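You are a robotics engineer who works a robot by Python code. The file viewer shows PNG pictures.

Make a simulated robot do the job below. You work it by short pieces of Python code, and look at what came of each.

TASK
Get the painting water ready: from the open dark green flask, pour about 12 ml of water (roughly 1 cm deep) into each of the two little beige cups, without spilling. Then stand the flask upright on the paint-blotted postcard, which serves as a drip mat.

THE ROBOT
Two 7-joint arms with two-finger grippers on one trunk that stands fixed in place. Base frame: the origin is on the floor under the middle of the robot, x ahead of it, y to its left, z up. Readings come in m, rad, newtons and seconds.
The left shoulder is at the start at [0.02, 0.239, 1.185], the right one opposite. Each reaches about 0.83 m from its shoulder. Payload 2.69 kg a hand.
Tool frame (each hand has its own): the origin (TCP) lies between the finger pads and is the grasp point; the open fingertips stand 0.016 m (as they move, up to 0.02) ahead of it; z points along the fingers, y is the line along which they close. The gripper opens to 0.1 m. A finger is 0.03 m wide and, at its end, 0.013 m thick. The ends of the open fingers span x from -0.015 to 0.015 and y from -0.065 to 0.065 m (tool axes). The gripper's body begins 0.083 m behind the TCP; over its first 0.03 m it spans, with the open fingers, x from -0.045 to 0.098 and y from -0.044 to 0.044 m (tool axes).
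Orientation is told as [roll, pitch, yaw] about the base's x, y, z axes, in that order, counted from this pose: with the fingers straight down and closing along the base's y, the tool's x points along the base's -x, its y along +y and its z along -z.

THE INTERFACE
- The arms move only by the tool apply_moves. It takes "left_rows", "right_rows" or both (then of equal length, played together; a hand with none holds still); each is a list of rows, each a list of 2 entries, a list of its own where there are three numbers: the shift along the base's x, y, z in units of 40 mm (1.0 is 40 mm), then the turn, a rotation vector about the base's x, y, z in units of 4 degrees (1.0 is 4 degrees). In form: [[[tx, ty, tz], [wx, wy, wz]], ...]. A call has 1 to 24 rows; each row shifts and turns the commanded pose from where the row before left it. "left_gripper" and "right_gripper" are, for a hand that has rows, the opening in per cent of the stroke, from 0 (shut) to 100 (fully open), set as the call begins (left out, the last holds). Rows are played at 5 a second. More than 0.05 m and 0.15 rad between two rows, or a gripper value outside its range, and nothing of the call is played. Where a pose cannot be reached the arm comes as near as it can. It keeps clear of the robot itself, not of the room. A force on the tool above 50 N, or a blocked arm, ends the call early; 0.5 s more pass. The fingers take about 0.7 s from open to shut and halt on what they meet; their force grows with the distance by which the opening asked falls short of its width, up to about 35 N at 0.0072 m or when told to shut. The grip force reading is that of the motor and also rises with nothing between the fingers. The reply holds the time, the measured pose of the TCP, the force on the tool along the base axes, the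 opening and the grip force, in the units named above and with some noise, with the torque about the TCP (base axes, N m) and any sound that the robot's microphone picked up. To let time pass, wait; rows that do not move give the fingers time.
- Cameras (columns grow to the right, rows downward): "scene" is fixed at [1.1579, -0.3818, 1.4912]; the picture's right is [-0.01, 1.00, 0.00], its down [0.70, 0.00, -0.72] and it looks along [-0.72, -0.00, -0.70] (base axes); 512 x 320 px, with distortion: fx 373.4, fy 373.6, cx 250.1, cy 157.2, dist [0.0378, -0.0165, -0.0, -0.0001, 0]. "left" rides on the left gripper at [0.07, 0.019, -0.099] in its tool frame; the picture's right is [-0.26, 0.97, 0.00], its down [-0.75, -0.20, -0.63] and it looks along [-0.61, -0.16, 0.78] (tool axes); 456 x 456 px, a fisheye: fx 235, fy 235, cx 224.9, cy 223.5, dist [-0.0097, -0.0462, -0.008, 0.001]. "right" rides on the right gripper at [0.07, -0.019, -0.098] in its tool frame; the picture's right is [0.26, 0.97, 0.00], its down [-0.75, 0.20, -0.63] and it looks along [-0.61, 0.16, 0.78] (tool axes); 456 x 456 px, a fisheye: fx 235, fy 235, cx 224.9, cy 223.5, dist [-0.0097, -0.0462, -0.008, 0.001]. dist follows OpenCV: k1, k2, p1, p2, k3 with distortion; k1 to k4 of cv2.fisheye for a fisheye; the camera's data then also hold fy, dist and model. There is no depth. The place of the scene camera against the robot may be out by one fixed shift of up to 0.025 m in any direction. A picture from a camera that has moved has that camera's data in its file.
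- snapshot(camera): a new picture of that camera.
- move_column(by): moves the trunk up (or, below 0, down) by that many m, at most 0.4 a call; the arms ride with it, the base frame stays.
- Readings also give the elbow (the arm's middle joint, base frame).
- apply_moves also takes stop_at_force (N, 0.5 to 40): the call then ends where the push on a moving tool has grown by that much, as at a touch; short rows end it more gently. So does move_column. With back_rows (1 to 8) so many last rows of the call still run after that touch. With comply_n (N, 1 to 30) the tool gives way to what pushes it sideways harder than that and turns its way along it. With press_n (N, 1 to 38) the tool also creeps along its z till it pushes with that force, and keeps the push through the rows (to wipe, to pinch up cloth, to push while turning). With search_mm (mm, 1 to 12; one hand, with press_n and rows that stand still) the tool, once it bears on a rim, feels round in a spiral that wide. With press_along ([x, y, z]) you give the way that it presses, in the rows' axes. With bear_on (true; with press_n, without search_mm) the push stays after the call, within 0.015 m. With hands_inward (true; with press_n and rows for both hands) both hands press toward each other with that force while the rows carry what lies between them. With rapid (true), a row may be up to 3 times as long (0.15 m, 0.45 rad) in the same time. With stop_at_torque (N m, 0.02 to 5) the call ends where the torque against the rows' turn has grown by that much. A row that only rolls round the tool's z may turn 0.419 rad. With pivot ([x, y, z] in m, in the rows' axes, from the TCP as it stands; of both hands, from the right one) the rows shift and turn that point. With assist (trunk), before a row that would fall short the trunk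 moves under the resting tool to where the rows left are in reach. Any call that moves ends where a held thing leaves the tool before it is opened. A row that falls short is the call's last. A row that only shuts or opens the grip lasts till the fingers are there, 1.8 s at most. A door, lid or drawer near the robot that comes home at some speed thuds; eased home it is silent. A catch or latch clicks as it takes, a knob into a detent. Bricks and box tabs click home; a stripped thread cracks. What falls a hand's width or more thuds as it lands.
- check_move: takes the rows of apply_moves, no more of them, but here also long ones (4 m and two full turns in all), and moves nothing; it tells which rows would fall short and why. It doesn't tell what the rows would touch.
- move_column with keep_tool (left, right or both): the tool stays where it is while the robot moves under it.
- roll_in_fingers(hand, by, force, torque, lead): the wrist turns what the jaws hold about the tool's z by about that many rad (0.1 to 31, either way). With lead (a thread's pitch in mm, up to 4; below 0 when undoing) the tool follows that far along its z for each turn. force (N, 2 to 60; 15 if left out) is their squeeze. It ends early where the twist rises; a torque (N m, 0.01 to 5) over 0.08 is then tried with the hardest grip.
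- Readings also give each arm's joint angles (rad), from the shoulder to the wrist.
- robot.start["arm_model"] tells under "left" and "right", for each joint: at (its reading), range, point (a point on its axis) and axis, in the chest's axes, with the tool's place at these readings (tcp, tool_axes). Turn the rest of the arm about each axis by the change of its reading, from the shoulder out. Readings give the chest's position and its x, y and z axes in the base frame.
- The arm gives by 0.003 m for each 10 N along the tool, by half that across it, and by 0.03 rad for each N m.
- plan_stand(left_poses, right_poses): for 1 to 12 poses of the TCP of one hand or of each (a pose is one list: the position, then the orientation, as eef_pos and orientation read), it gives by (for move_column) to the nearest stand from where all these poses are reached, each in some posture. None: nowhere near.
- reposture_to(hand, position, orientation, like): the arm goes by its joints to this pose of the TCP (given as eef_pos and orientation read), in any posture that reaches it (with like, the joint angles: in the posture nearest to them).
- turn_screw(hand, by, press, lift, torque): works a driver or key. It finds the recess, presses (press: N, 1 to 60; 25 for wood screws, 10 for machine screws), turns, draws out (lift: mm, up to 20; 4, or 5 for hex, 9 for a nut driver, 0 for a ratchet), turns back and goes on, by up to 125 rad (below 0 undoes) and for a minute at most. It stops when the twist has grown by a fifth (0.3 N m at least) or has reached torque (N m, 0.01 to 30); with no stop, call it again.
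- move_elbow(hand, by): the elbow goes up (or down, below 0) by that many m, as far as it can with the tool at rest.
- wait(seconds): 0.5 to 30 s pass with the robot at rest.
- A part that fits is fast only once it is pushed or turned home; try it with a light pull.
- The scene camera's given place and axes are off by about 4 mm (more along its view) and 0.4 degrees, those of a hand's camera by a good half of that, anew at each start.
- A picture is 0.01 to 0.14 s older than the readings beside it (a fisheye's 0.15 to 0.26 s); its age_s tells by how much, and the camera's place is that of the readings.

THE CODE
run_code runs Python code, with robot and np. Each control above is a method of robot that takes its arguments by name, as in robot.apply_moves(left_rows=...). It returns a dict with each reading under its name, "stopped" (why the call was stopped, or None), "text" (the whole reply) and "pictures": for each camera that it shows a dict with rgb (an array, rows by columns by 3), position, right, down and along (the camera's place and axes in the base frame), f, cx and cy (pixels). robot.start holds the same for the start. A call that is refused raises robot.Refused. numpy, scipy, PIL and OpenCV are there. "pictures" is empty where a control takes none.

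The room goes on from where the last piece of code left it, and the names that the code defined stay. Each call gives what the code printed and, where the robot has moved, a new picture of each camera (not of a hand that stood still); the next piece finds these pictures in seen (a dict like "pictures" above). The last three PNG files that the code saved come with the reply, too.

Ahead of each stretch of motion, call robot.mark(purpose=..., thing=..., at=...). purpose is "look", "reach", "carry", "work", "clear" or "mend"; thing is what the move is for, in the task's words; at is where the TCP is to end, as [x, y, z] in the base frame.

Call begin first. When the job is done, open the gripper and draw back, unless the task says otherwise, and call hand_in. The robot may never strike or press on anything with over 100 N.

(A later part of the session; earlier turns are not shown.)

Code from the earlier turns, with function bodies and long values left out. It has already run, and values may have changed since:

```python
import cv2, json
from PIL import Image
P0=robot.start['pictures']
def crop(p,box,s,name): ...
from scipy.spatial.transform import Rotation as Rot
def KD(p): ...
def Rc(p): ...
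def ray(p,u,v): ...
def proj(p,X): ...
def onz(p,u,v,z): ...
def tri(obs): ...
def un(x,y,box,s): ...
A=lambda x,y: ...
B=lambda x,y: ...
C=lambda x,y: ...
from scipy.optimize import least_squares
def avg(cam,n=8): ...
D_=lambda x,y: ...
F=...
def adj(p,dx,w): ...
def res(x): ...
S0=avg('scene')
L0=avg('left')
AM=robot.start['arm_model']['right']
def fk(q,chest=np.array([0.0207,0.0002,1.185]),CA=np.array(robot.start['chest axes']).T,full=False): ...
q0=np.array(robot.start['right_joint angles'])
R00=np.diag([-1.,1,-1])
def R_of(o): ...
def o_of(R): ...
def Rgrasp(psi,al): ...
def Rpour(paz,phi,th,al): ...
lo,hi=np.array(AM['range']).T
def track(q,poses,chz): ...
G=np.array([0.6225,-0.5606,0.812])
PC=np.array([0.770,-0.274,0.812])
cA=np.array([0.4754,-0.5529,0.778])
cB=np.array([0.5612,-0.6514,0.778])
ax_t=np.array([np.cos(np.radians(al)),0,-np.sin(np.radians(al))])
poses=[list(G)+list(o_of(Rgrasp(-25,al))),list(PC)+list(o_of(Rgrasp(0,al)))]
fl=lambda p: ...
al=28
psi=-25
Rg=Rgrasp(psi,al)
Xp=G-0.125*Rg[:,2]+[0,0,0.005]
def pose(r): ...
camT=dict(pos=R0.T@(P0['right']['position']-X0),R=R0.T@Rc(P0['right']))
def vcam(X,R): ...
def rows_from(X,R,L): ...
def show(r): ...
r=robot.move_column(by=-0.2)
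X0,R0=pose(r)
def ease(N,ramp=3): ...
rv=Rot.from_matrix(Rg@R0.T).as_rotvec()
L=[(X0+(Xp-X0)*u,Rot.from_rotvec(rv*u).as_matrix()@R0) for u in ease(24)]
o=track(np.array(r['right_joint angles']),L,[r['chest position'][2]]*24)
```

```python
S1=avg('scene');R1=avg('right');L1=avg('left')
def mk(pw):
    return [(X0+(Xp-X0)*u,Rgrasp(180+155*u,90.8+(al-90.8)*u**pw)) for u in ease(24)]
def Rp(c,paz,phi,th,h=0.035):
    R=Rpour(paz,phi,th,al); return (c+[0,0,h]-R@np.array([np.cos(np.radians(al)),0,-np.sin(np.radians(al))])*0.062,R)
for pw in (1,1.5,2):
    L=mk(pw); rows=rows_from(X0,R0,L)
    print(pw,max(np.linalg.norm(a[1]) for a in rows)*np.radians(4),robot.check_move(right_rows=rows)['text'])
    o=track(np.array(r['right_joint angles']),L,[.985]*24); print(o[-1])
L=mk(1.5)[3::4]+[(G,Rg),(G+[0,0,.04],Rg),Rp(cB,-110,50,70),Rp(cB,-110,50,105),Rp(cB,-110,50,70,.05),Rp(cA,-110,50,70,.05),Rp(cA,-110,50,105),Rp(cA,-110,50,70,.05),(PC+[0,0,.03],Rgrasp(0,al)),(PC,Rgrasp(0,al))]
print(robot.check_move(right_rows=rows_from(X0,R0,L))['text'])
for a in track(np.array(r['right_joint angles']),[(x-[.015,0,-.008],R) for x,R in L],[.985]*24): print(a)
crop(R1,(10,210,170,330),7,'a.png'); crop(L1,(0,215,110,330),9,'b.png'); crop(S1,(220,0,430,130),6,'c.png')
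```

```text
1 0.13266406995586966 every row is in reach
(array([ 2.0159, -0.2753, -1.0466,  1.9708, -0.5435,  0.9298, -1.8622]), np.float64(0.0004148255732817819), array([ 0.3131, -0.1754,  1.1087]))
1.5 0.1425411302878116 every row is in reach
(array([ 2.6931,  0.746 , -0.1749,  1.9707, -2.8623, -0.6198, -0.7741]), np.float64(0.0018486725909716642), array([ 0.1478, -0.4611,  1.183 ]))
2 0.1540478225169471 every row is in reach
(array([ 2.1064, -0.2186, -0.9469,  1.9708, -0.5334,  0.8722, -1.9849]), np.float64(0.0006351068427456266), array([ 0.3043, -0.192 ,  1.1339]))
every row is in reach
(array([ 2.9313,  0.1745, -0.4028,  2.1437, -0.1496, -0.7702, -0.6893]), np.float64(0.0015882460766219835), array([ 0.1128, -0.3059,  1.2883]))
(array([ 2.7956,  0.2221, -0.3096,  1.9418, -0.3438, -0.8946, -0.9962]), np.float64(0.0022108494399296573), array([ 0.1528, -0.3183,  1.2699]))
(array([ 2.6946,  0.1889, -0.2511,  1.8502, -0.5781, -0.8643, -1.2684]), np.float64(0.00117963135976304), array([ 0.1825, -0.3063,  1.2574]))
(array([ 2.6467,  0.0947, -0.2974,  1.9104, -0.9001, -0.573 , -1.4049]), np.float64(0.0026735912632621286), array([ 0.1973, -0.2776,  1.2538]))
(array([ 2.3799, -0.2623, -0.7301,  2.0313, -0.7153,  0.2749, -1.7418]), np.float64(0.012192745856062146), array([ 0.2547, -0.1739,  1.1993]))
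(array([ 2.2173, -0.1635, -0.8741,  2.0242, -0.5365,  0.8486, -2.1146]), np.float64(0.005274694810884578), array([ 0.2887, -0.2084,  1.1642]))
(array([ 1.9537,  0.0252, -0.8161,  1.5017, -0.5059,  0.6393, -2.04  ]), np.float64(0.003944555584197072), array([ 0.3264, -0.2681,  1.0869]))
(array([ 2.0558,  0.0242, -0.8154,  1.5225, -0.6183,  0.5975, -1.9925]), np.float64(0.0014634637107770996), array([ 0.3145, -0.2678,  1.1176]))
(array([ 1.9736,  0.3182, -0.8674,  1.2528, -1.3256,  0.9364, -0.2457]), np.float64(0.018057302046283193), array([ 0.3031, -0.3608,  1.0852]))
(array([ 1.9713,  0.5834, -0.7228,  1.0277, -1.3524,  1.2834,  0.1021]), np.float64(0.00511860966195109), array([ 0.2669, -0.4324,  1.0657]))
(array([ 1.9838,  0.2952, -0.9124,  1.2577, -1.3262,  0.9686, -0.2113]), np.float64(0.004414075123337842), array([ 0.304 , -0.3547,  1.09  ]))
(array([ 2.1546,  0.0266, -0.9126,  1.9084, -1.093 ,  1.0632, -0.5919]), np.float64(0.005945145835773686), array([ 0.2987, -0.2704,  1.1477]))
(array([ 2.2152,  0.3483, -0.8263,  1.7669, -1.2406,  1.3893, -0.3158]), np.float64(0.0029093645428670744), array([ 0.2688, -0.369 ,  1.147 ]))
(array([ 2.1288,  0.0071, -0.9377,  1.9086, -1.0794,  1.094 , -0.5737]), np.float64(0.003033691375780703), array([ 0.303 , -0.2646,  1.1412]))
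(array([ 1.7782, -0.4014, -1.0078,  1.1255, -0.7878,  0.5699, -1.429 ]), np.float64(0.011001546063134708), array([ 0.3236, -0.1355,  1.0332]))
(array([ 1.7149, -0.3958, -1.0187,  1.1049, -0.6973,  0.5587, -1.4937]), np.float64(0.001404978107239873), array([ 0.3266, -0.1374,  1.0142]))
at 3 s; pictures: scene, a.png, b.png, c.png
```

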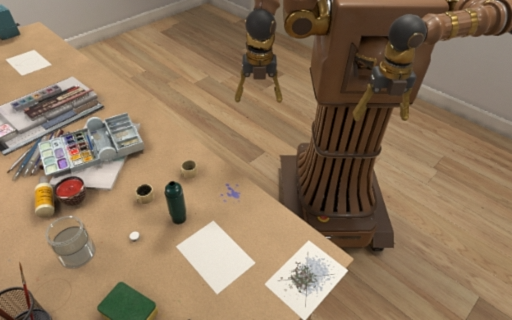

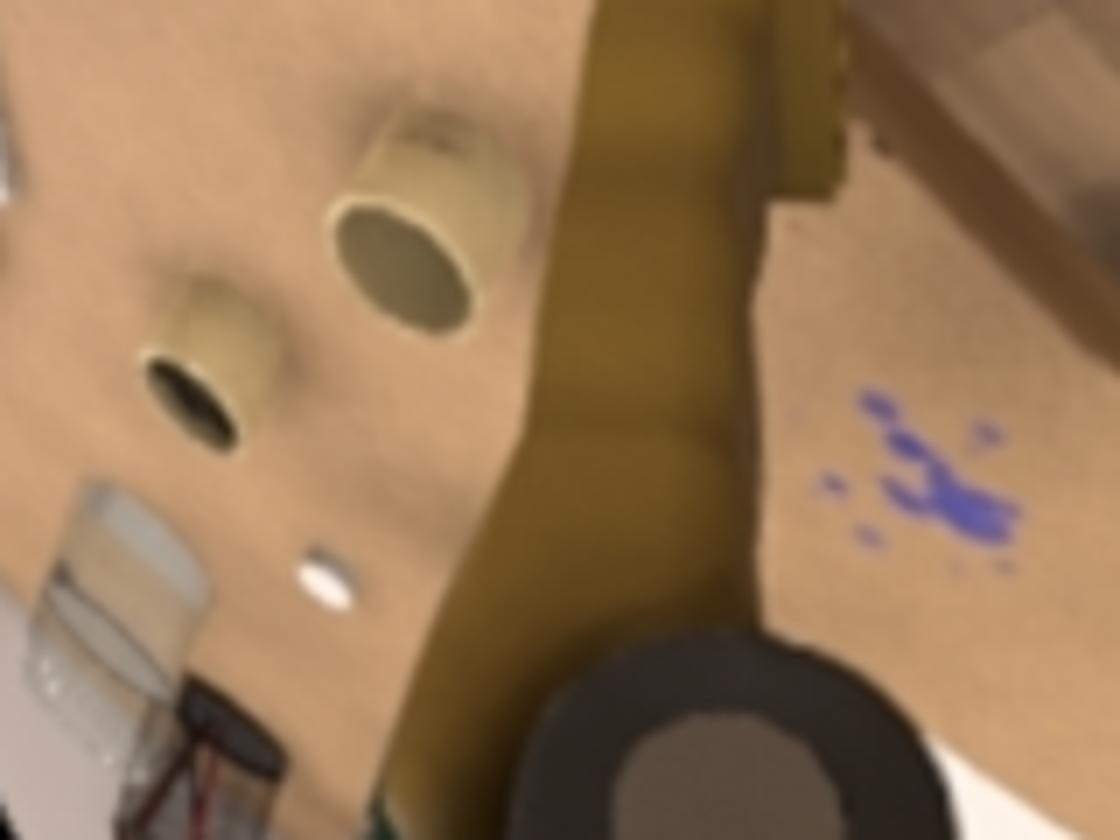

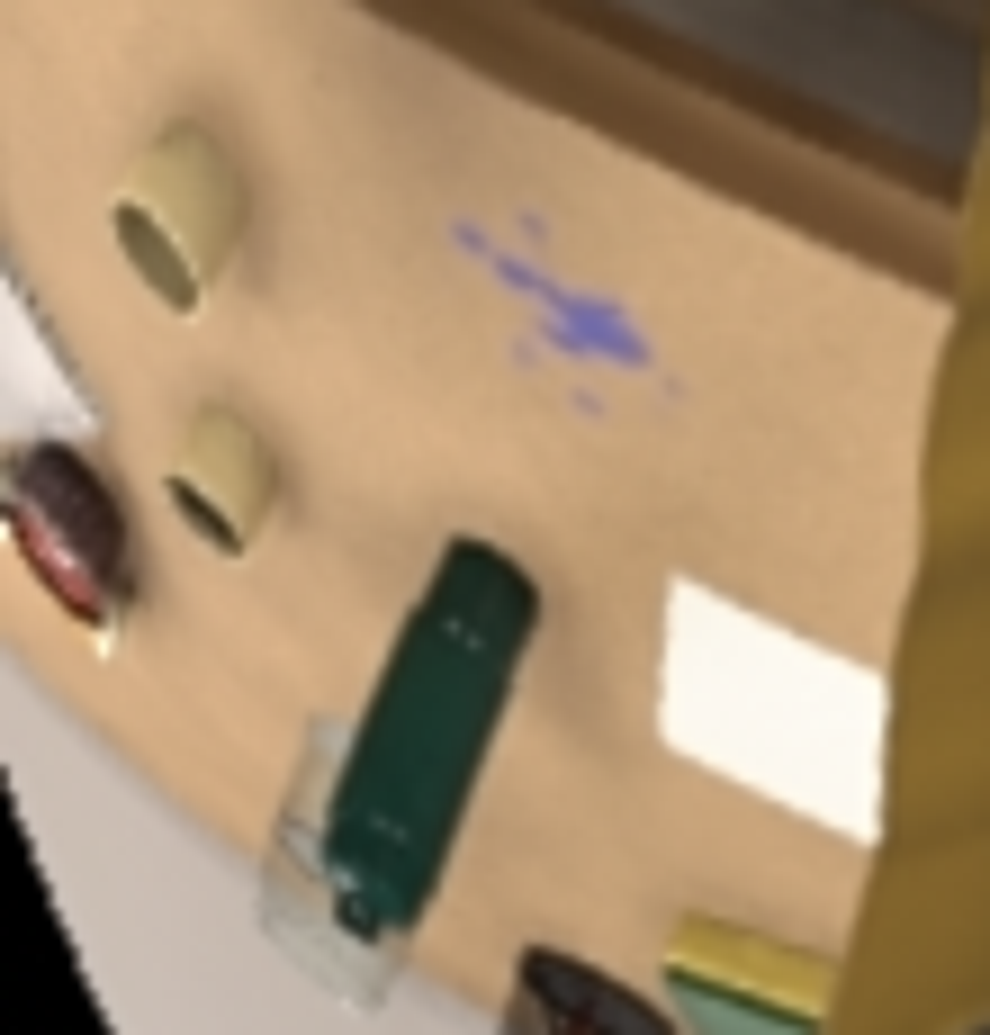

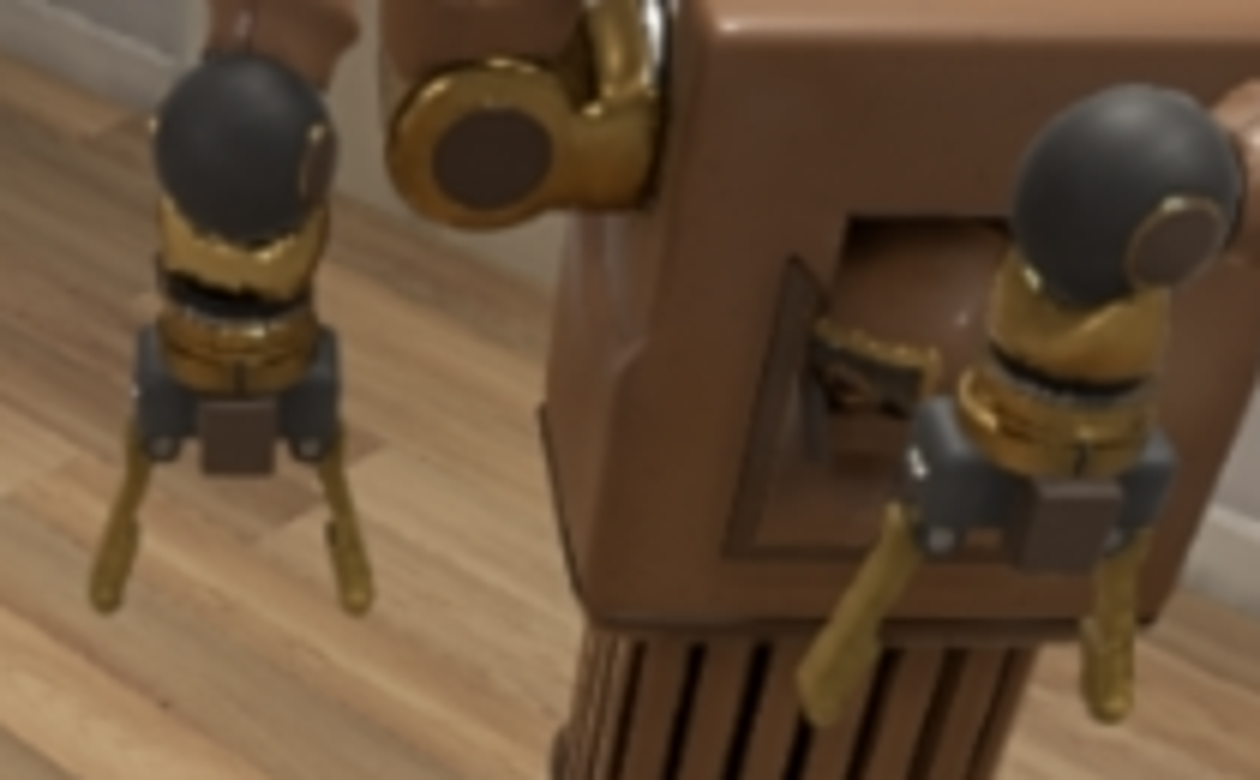

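```python
LOG=[]
cmd=[X0.copy(),R0.copy()]
def go(L,**kw):
    rows=rows_from(cmd[0],cmd[1],L)
    r=robot.apply_moves(right_rows=rows,**kw); LOG.append(r)
    if r['stopped'] is None: cmd[0],cmd[1]=L[-1][0].copy(),L[-1][1].copy()
    else: cmd[0],cmd[1]=pose(r)
    x,R=pose(r)
    print('stop',r['stopped'],'t',r['clock'],'pos',x,'err',x-L[-1][0],Rot.from_matrix(R@L[-1][1].T).as_rotvec(),'F',r['right_wrist_force'],'T',r['right_wrist_torque'],'w',r['right_gripper_width'],r['right_gripper_force'],'q',r['right_joint angles'],[ (k,r[k]) for k in r if 'sound' in k or 'heard' in k])
    return r
robot.mark(purpose='reach',thing='dark green flask',at=fl(G))
r=go(mk(1))
S2=avg('scene');R2=avg('right')
crop(R2,(160,40,350,220),6,'a.png'); crop(R2,(200,240,310,350),8,'b.png')
```

```text
stop None t 9.6 pos [ 0.5218 -0.5124  0.8726] err [-0.0007  0.0016 -0.0031] [ 0.0026 -0.0011 -0.005 ] F [-0.2, 0.7, 0.1] T [0.0, -0.07, -0.02] w 0.1001 0.1 q [2.25, -0.133, -0.829, 2.032, -0.494, 0.838, -2.187] []
at 10 s; pictures: scene, right, a.png, b.png
```

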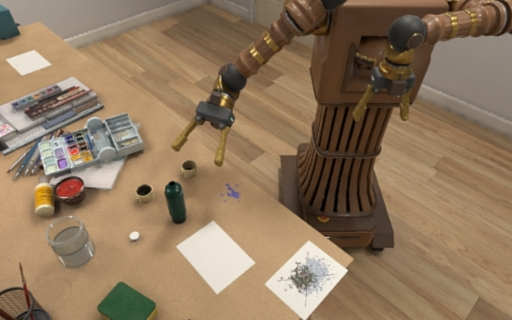

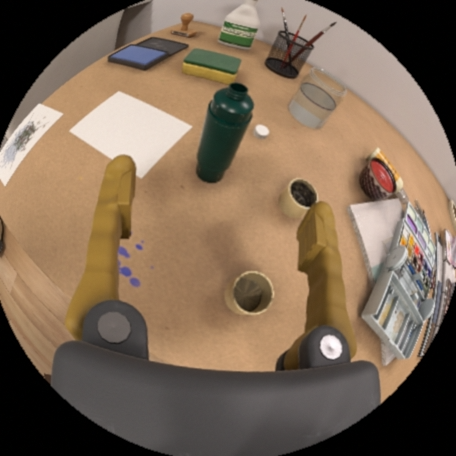

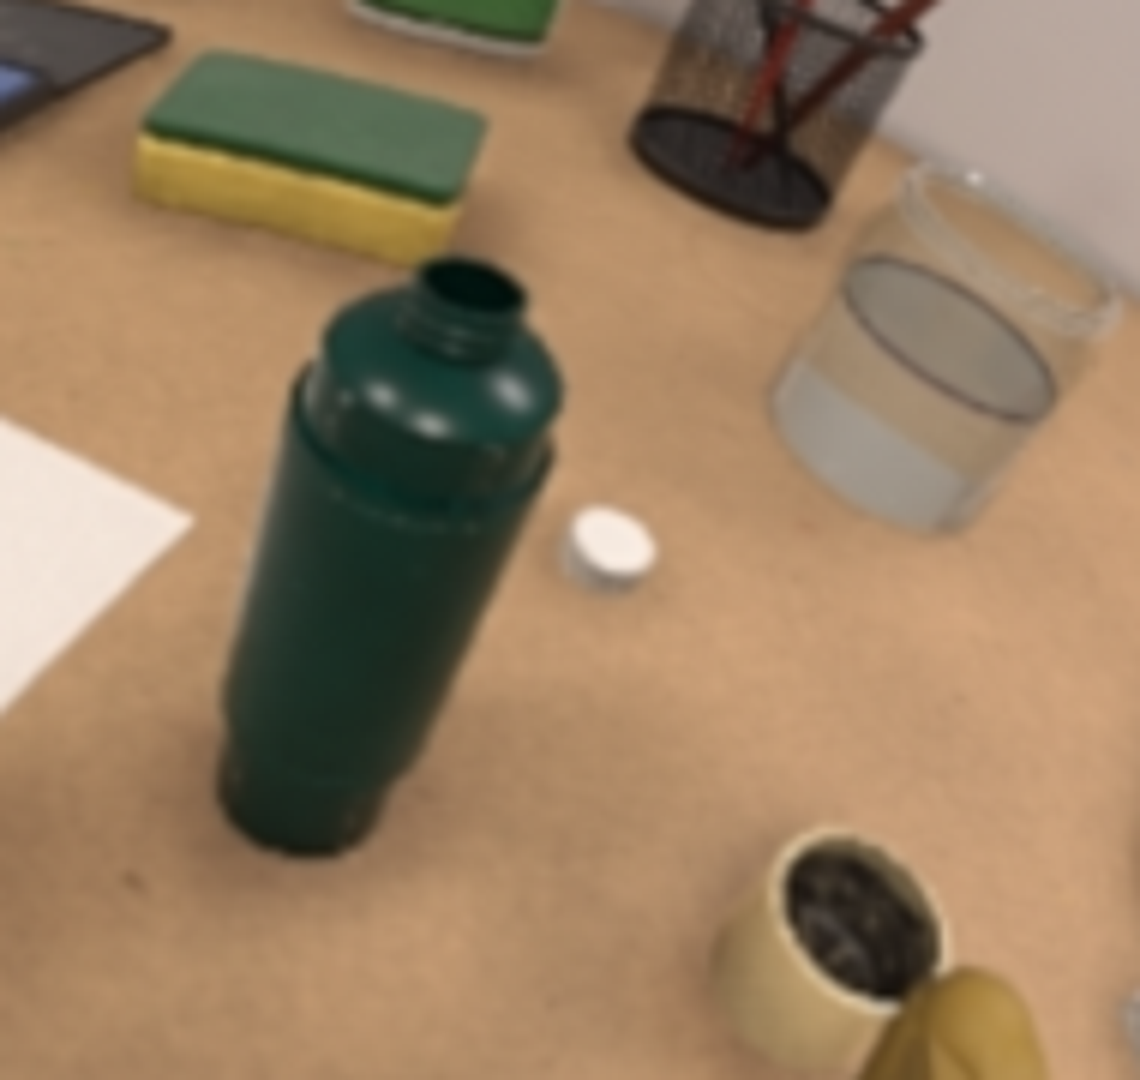

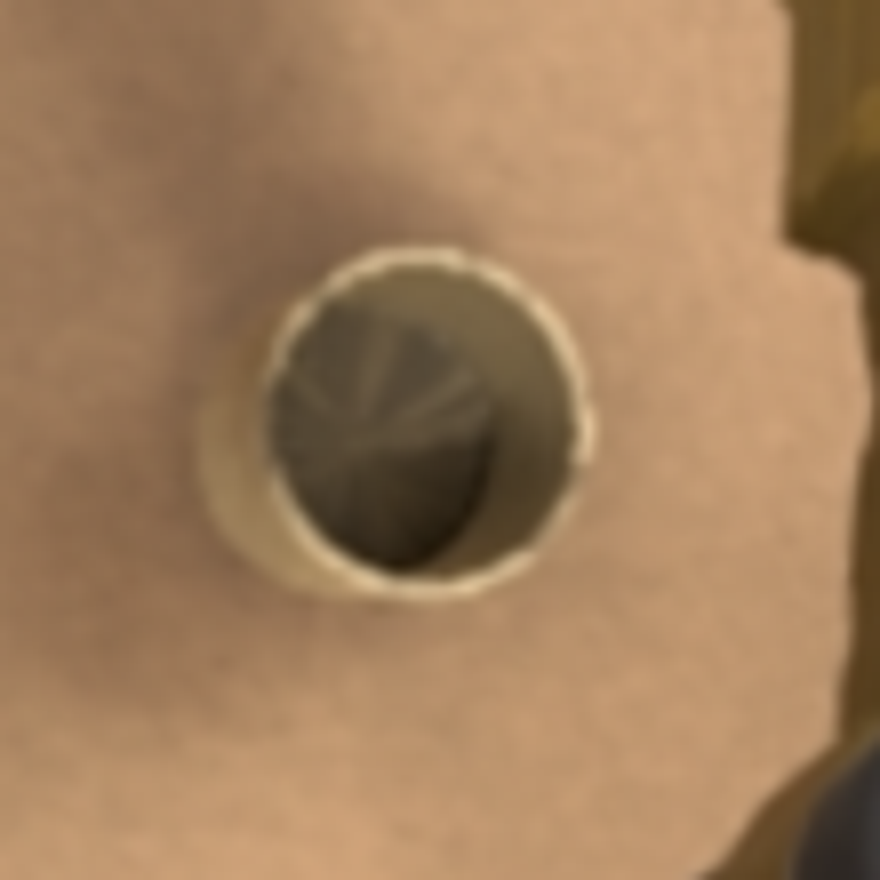

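```python
def gam(p,g=0.55):
    q=dict(p); q['rgb']=(255*(p.get('rgbf',p['rgb'])/255.)**g).astype(np.uint8); return q
R2=avg('right',24)
crop(gam(R2),(270,165,335,230),14,'a.png')
crop(R2,(0,80,200,300),5,'b.png')
crop(gam(R2,.5),(180,70,275,195),9,'c.png')
```

```text
at 10 s; pictures: a.png, b.png, c.png
```

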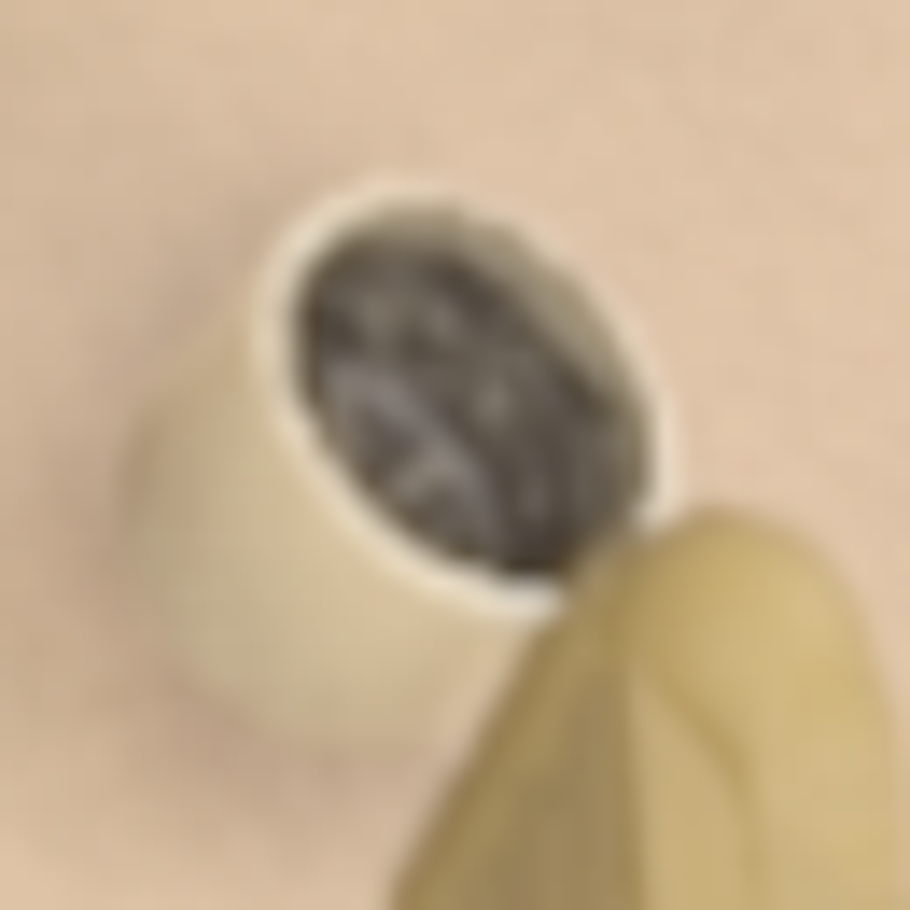

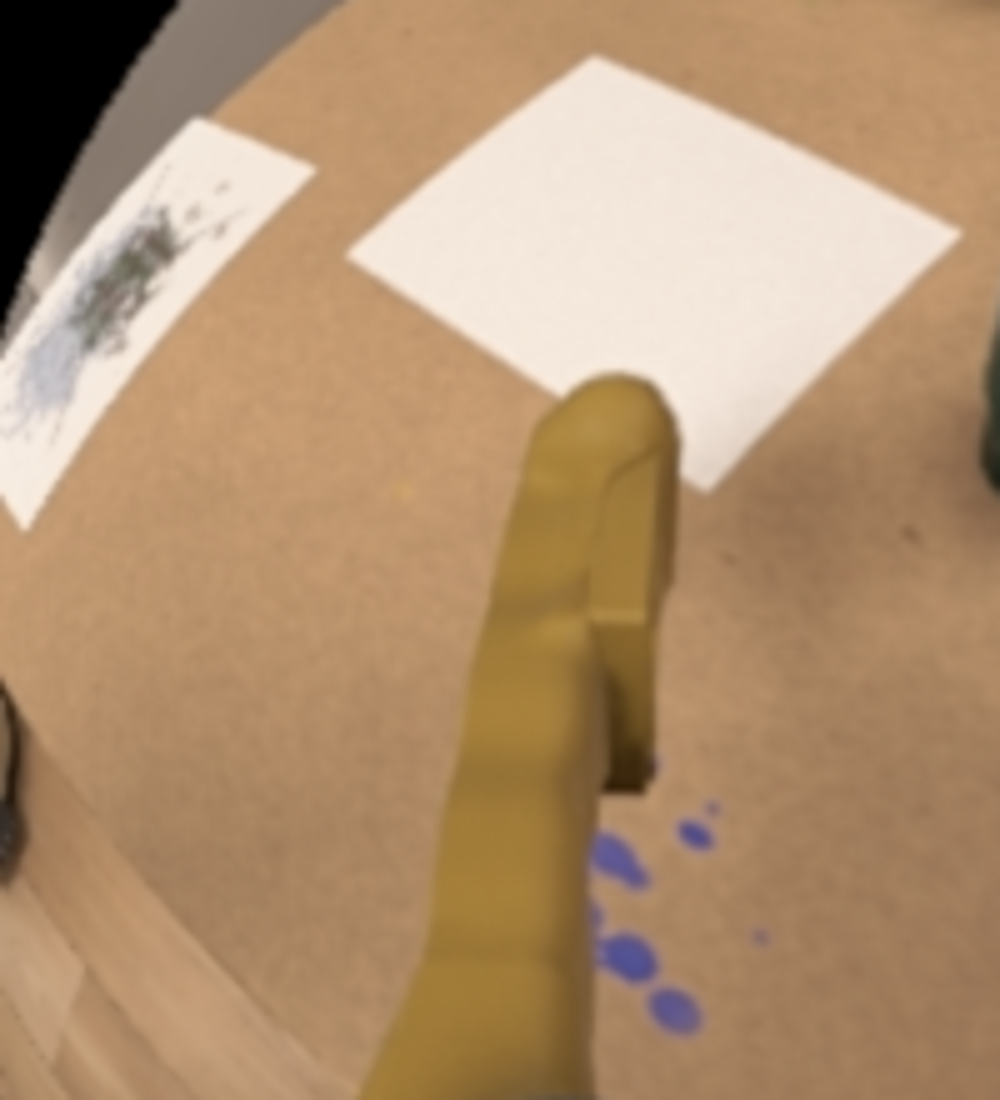

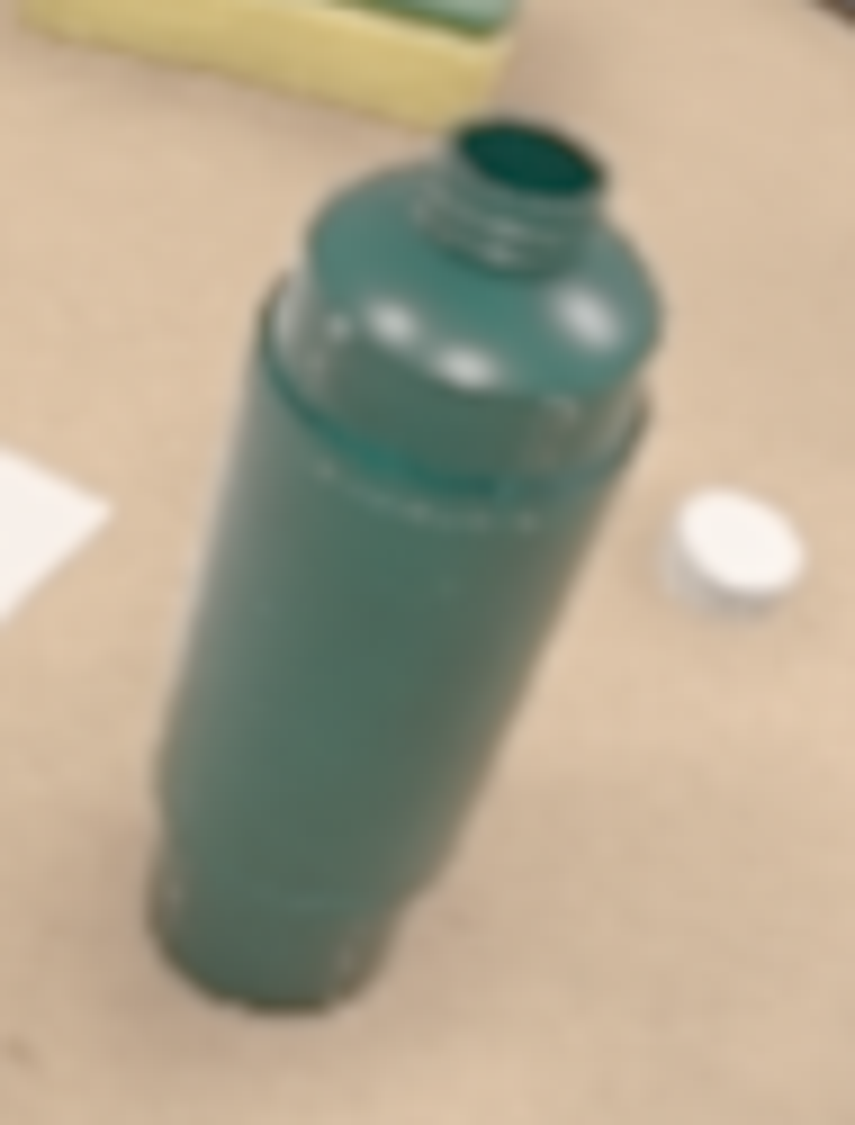

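```python
def V(p,box,s): return lambda x,y:(p,*un(x,y,box,s))
for p in (P0['scene'],S0,S1,S2): p['cam']=0
for p in (P0['left'],L0,L1): p['cam']=1
for p in (P0['right'],R1,R2): p['cam']=2
E=V(R2,(0,80),5); E2=V(R2,(180,70),9); E3=V(R2,(270,165),14); E4=V(R2,(200,240),8); H=V(R1,(10,210),7); J=V(L1,(0,215),9); SA=V(S0,(125,150),12); LA=V(L0,(35,175),12)
F['pc1']+=[E(25,534)];F['pc3']+=[E(318,169)];F['pc4']+=[E(196,116)];F['paper1']+=[E(708,494),J(674,573)];F['paper2']+=[E(964,233),J(661,740)];F['paper3']+=[E(345,256)];F['paper4']+=[E(594,53)]
F['dot1']+=[H(869,537),J(588,404)];F['dot2']+=[H(987,435),J(532,225)];F['dot3']+=[E(675,1011),H(878,405),J(467,236)]
F['dot4']=[A(731,390),D_(671,250),E(695,834),H(832,486),J(524,353)]
F['cupA']=[SA(767,183),LA(236,217),E4(428,423),H(403,269),J(156,256)]
F['cupB']=[SA(230,480),LA(194,591),D_(289,226),E3(470,392),H(192,404),J(204,514)]
F['mouth']=[SA(566,398),LA(366,992),E2(530,158),J(355,920)]
F['cap']+=[E2(740,542),H(325,586)]
def mount(p,x):
    R=Rc(p); return adj(p,R@x[:3],R@x[3:6])
def bundle(F):
    names=list(F); flat=[n for n in names if n not in('cupA','cupB','mouth','cap')]
    def res(x):
        r=list(x[0:3]/.013)+list(x[3:6]/.005)+list(x[6:9]/.002)+list(x[9:12]/.004)+list(x[12:15]/.002)+list(x[15:18]/.004)
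        for j,n in enumerate(names):
            X=x[21+3*j:24+3*j]
            for p,u,v in F[n]:
                i=p['cam']; r+=list((proj(mount(p,x[6*i:6*i+6]),X)[0]-[u,v])/.35)
            if n in flat: r.append((X[2]-x[18]-x[19]*(X[0]-.62)-x[20]*(X[1]+.56))/.0005)
        return np.array(r)
    x0=np.r_[np.zeros(18),.75,0,0,np.concatenate([tri(F[n])[0] for n in names])]
    s=least_squares(res,x0,loss='soft_l1'); print(s.cost,len(s.fun)-len(x0),s.x[:21])
    print(np.sqrt(np.diag(np.linalg.inv(s.jac.T@s.jac)))[:24])
    return s.x[:21],{n:s.x[21+3*j:24+3*j] for j,n in enumerate(names)}
CAL,PT=bundle(F)
for n in PT: print(n,PT[n])
cal=lambda p:mount(p,CAL[6*p['cam']:6*p['cam']+6])
def circ(c,r,ax=(0,0,1),n=60):
    ax=np.array(ax,float);e=np.cross(ax,[.31,.77,.2]);e/=np.linalg.norm(e);f=np.cross(ax,e);t=np.linspace(0,2*np.pi,n,endpoint=False)
    return np.array(c)+r*(np.outer(np.cos(t),e)+np.outer(np.sin(t),f))
def over(p,box,s,name,curves,g=1):
    im=np.array(Image.fromarray(gam(p,g)['rgb']).crop(box).resize(((box[2]-box[0])*s,(box[3]-box[1])*s),Image.BICUBIC))
    cols=[(255,0,0),(0,255,255),(255,255,0),(255,0,255),(0,0,255),(0,255,0)]
    for i,c in enumerate(curves):
        for u in (proj(cal(p),c)-box[:2]+.5)*s-.5: cv2.circle(im,(int(round(u[0])),int(round(u[1]))),1,cols[i%6],-1)
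    Image.fromarray(im).save(name)
zt=CAL[18]; m=PT['mouth']
cv_=[circ(m,.007)]+[circ([m[0],m[1],zt+h],rr) for h,rr in((0.002,.017),(.025,.019),(.098,.019),(.11,.0175))]
over(R2,(180,70,275,195),9,'a.png',cv_,.5)
a=PT['cupA'];b=PT['cupB']
cc=[circ(a,.018),circ(a,.02),circ([a[0],a[1],zt],.02),circ([a[0],a[1],zt+.003],.018),circ(b,.018),circ([b[0],b[1],zt],.02)]
over(R2,(215,165,335,330),7,'b.png',cc,.7)
over(S0,(125,150,215,230),12,'c.png',cv_+cc,.7)
```

```text
47.6031301428514 111 [-0.0135  0.01    0.0036 -0.0036  0.0101 -0.0013  0.0041 -0.0006  0.0003 -0.0042  0.0002  0.0013 -0.0007  0.0011 -0.0007 -0.0021  0.0058  0.0024
  0.7503  0.0027 -0.0056]
[0.0049 0.0046 0.0029 0.0047 0.0051 0.0029 0.0019 0.0014 0.0016 0.0022 0.0027 0.0026 0.0009 0.0009 0.0016 0.0019 0.0018 0.0028 0.0016 0.0032 0.0035
 0.0014 0.0008 0.0018]
pc1 [ 0.6849 -0.2552  0.7489]
pc2 [ 0.7594 -0.181   0.7486]
pc3 [ 0.7915 -0.3596  0.7495]
pc4 [ 0.8655 -0.2847  0.75  ]
corner [ 0.731  -0.1626  0.7477]
blot [ 0.5523 -0.4281  0.7495]
dot1 [ 0.5718 -0.453   0.7496]
dot2 [ 0.5203 -0.4237  0.7494]
dot3 [ 0.518  -0.4487  0.7494]
paper1 [ 0.6313 -0.4773  0.7497]
paper2 [ 0.7019 -0.5558  0.7503]
paper3 [ 0.7426 -0.3777  0.7495]
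paper4 [ 0.8139 -0.4563  0.7504]
cupB [ 0.5622 -0.65    0.7786]
cupA [ 0.4766 -0.55    0.7788]
mouth [ 0.6247 -0.5593  0.8753]
cap [ 0.6791 -0.6526  0.7571]
dot4 [ 0.5524 -0.4609  0.7497]
at 10 s; pictures: a.png, b.png, c.png
```

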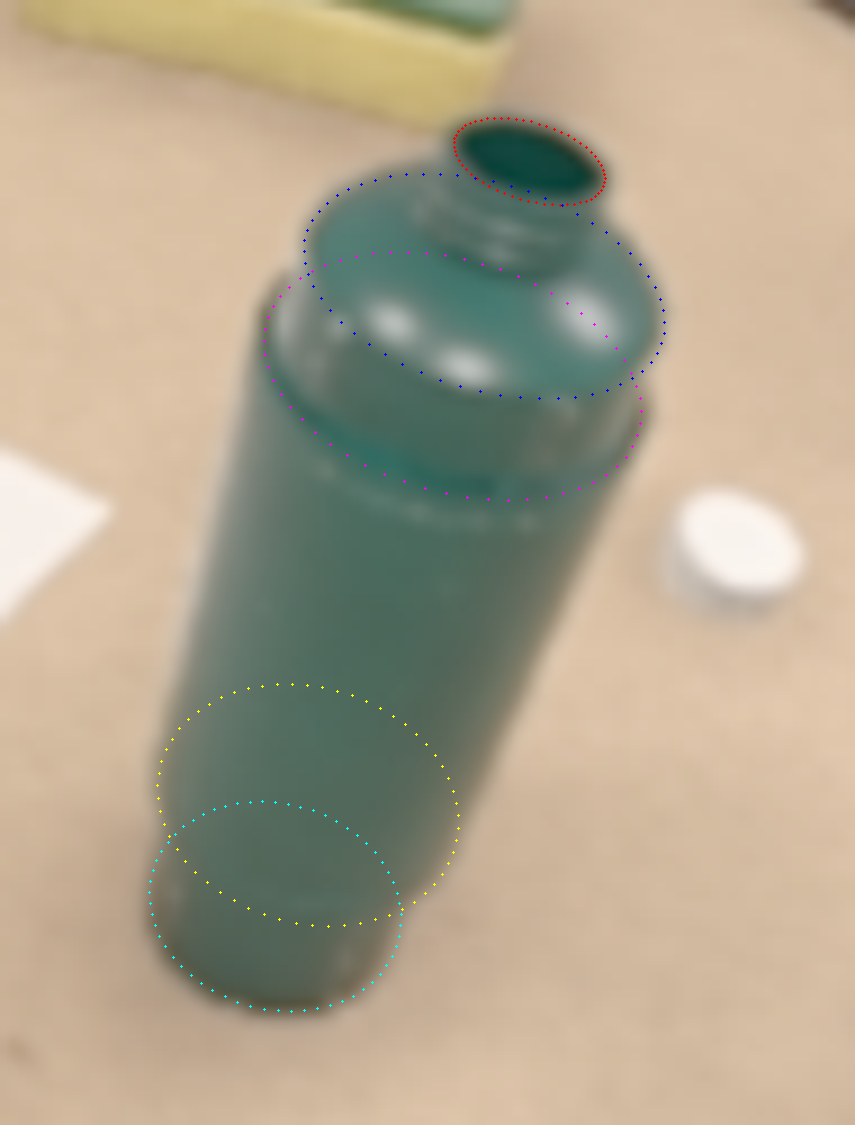

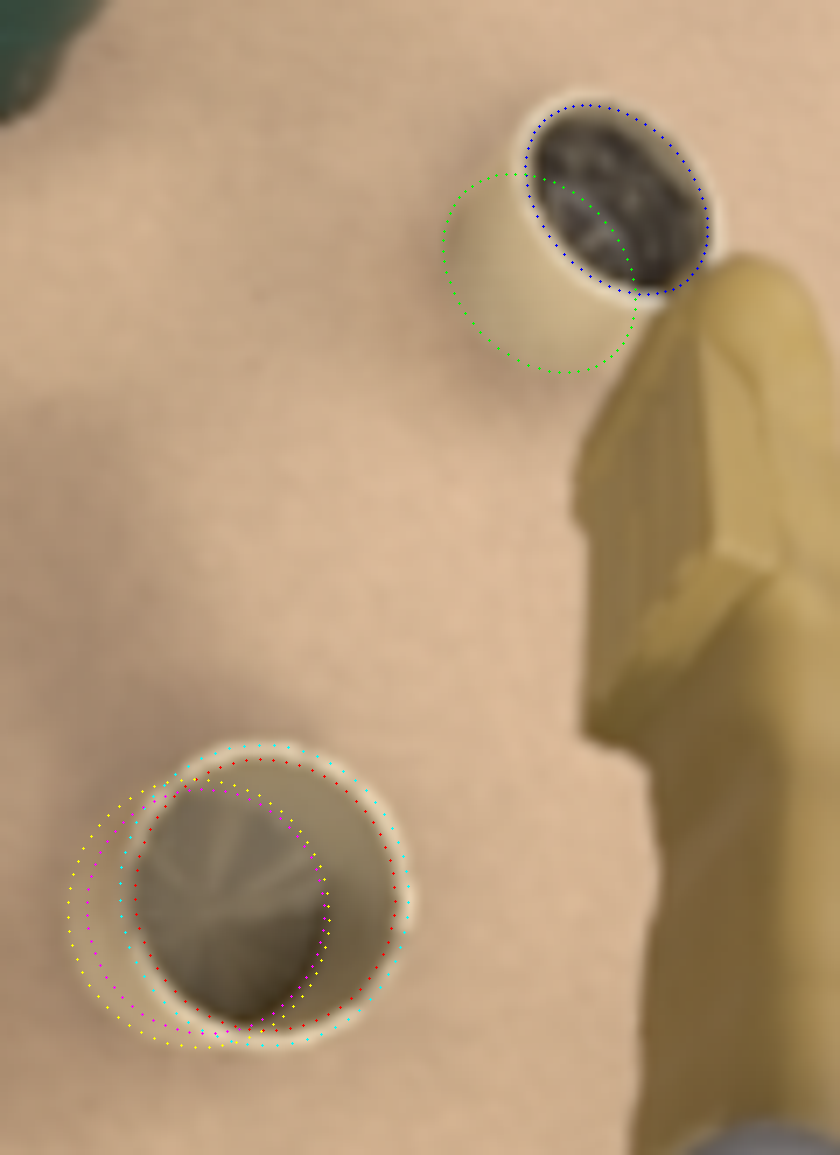

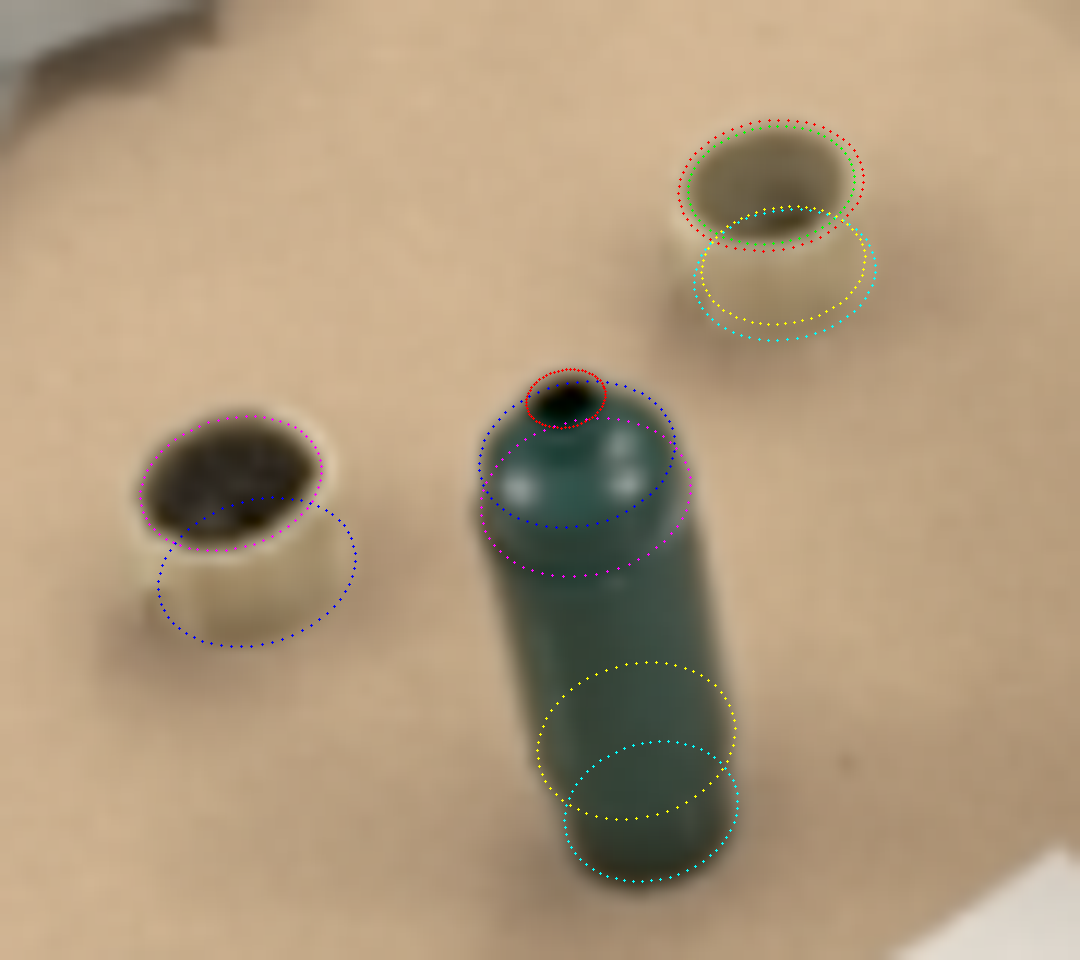

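```python
fdir=np.array([np.cos(np.radians(psi)),np.sin(np.radians(psi)),0])
G=np.array([m[0],m[1],0.810])+0.002*fdir
cmd[0]=cmd[0]+np.array([0,0.0008,-0.002])
robot.mark(purpose='reach',thing='dark green flask',at=fl(G))
Xs=cmd[0].copy()
r=go([(Xs+(G-Xs)*u,Rg) for u in ease(8)],right_gripper=75)
def av(cam,n=8):
    p=avg(cam,n); p['cam']={'scene':0,'left':1,'right':2}[cam]; return p
R3=av('right');S3=av('scene')
over(R3,(100,40,380,320),4,'a.png',cv_+cc,.6)
X,R=pose(r); print(R.T@(np.array([m[0],m[1],X[2]])-X))
```

```text
stop None t 11.7 pos [ 0.6263 -0.5607  0.811 ] err [-0.0002 -0.0006  0.001 ] [ 0.0026 -0.0011 -0.005 ] F [-0.1, 1.7, 0.3] T [0.01, 0.0, 0.02] w 0.0748 0.1 q [1.99, 0.065, -0.754, 1.485, -0.476, 0.606, -2.128] []
[-0.001  -0.0006 -0.0018]
at 12 s; pictures: scene, right, a.png
```

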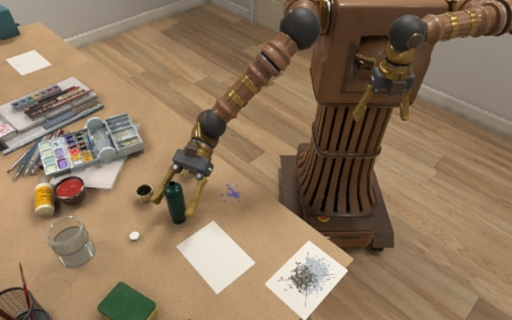

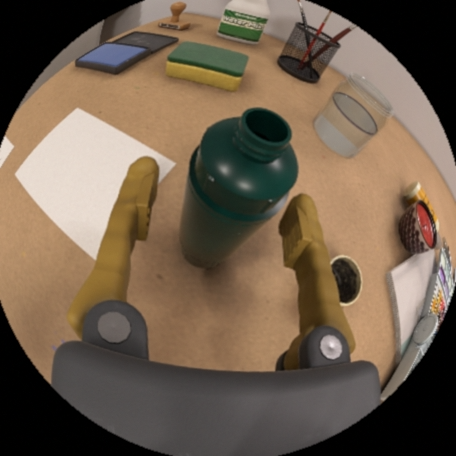

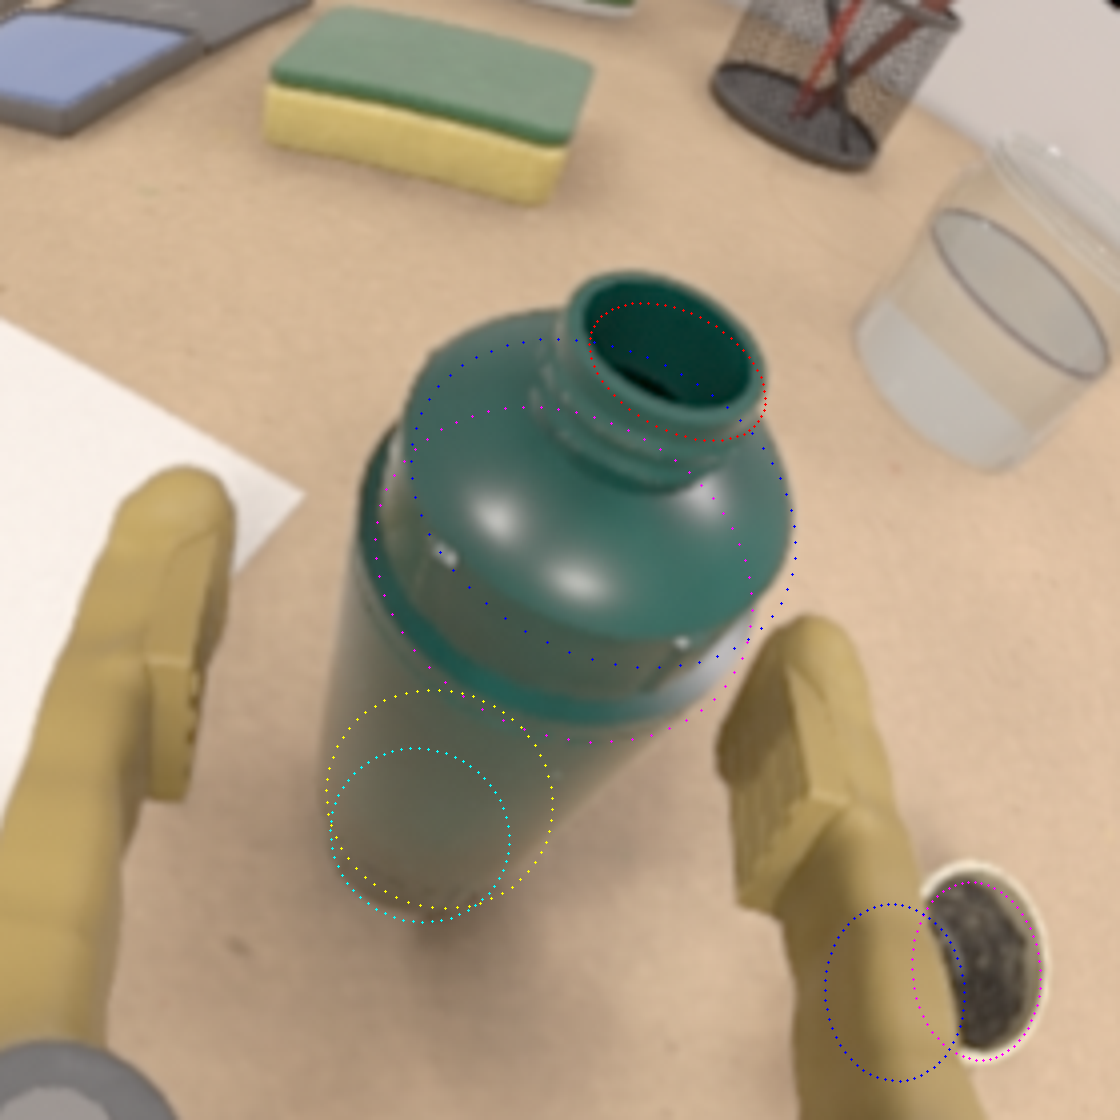

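```python
def still(n): return [(cmd[0].copy(),cmd[1].copy())]*n
r=go(still(4),right_gripper=30)
print(r['text'])
R4=av('right');S4=av('scene')
over(R4,(100,40,380,320),4,'a.png',cv_+cc,.6)
over(S4,(125,150,215,230),10,'c.png',cv_+cc,.7)
for i in range(4):
    p=robot.snapshot(camera='right')['pictures']['right']; print(p['position'],p['along'],p['age_s'])
print(R3['position'],R4['position'])
```

```text
stop None t 13.1 pos [ 0.6272 -0.5619  0.8108] err [ 0.0007 -0.0018  0.0008] [ 0.0013 -0.0005 -0.0046] F [-0.2, 0.6, 1.0] T [0.0, -0.01, 0.01] w 0.0355 20.5 q [1.986, 0.063, -0.754, 1.482, -0.473, 0.6, -2.128] []
clock: 13.1
left_eef_pos: [0.4238, -0.0709, 0.9133]
left_orientation: [0.002, 0.001, 0.0]
left_wrist_force: [0.1, -0.3, -0.7]
left_mean force: [0.19, -0.01, -0.08]
left_wrist_torque: [-0.04, 0.01, -0.02]
left_gripper_width: 0.0998
left_gripper_force: 0.1
left_joint angles: [2.049, 0.009, 1.41, 1.389, 2.054, 1.517, -1.81]
left_elbow: [0.3109, 0.2129, 1.1265]
right_eef_pos: [0.6272, -0.5619, 0.8108]
right_orientation: [-0.003, 1.082, 2.698]
right_wrist_force: [-0.2, 0.6, 1.0]
right_mean force: [0.14, 0.03, -0.1]
right_wrist_torque: [0.0, -0.01, 0.01]
right_gripper_width: 0.0355
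right_gripper_force: 20.5
right_joint angles: [1.986, 0.063, -0.754, 1.482, -0.473, 0.6, -2.128]
right_elbow: [0.3209, -0.2793, 1.0936]
right joints allow a turn about the tool's z of: [6.283, -2.618]
trunk travel left (down, up): [-0.211, 0.479]
chest position: [0.0175, 0.0004, 0.9842]
chest axes: [[0.9998, 0.0, -0.0174], [0.0, 1.0, 0.0001], [0.0174, -0.0001, 0.9998]]
[ 0.5869 -0.5215  0.9175] [ 0.2902 -0.3178 -0.9027] 0.232
[ 0.5869 -0.5215  0.9175] [ 0.2902 -0.3178 -0.9027] 0.232
[ 0.5869 -0.5215  0.9175] [ 0.2902 -0.3178 -0.9027] 0.232
[ 0.5869 -0.5215  0.9175] [ 0.2902 -0.3178 -0.9027] 0.232
[ 0.5865 -0.5219  0.9202] [ 0.5869 -0.5215  0.9175]
at 13 s; pictures: scene, right, a.png, c.png
```

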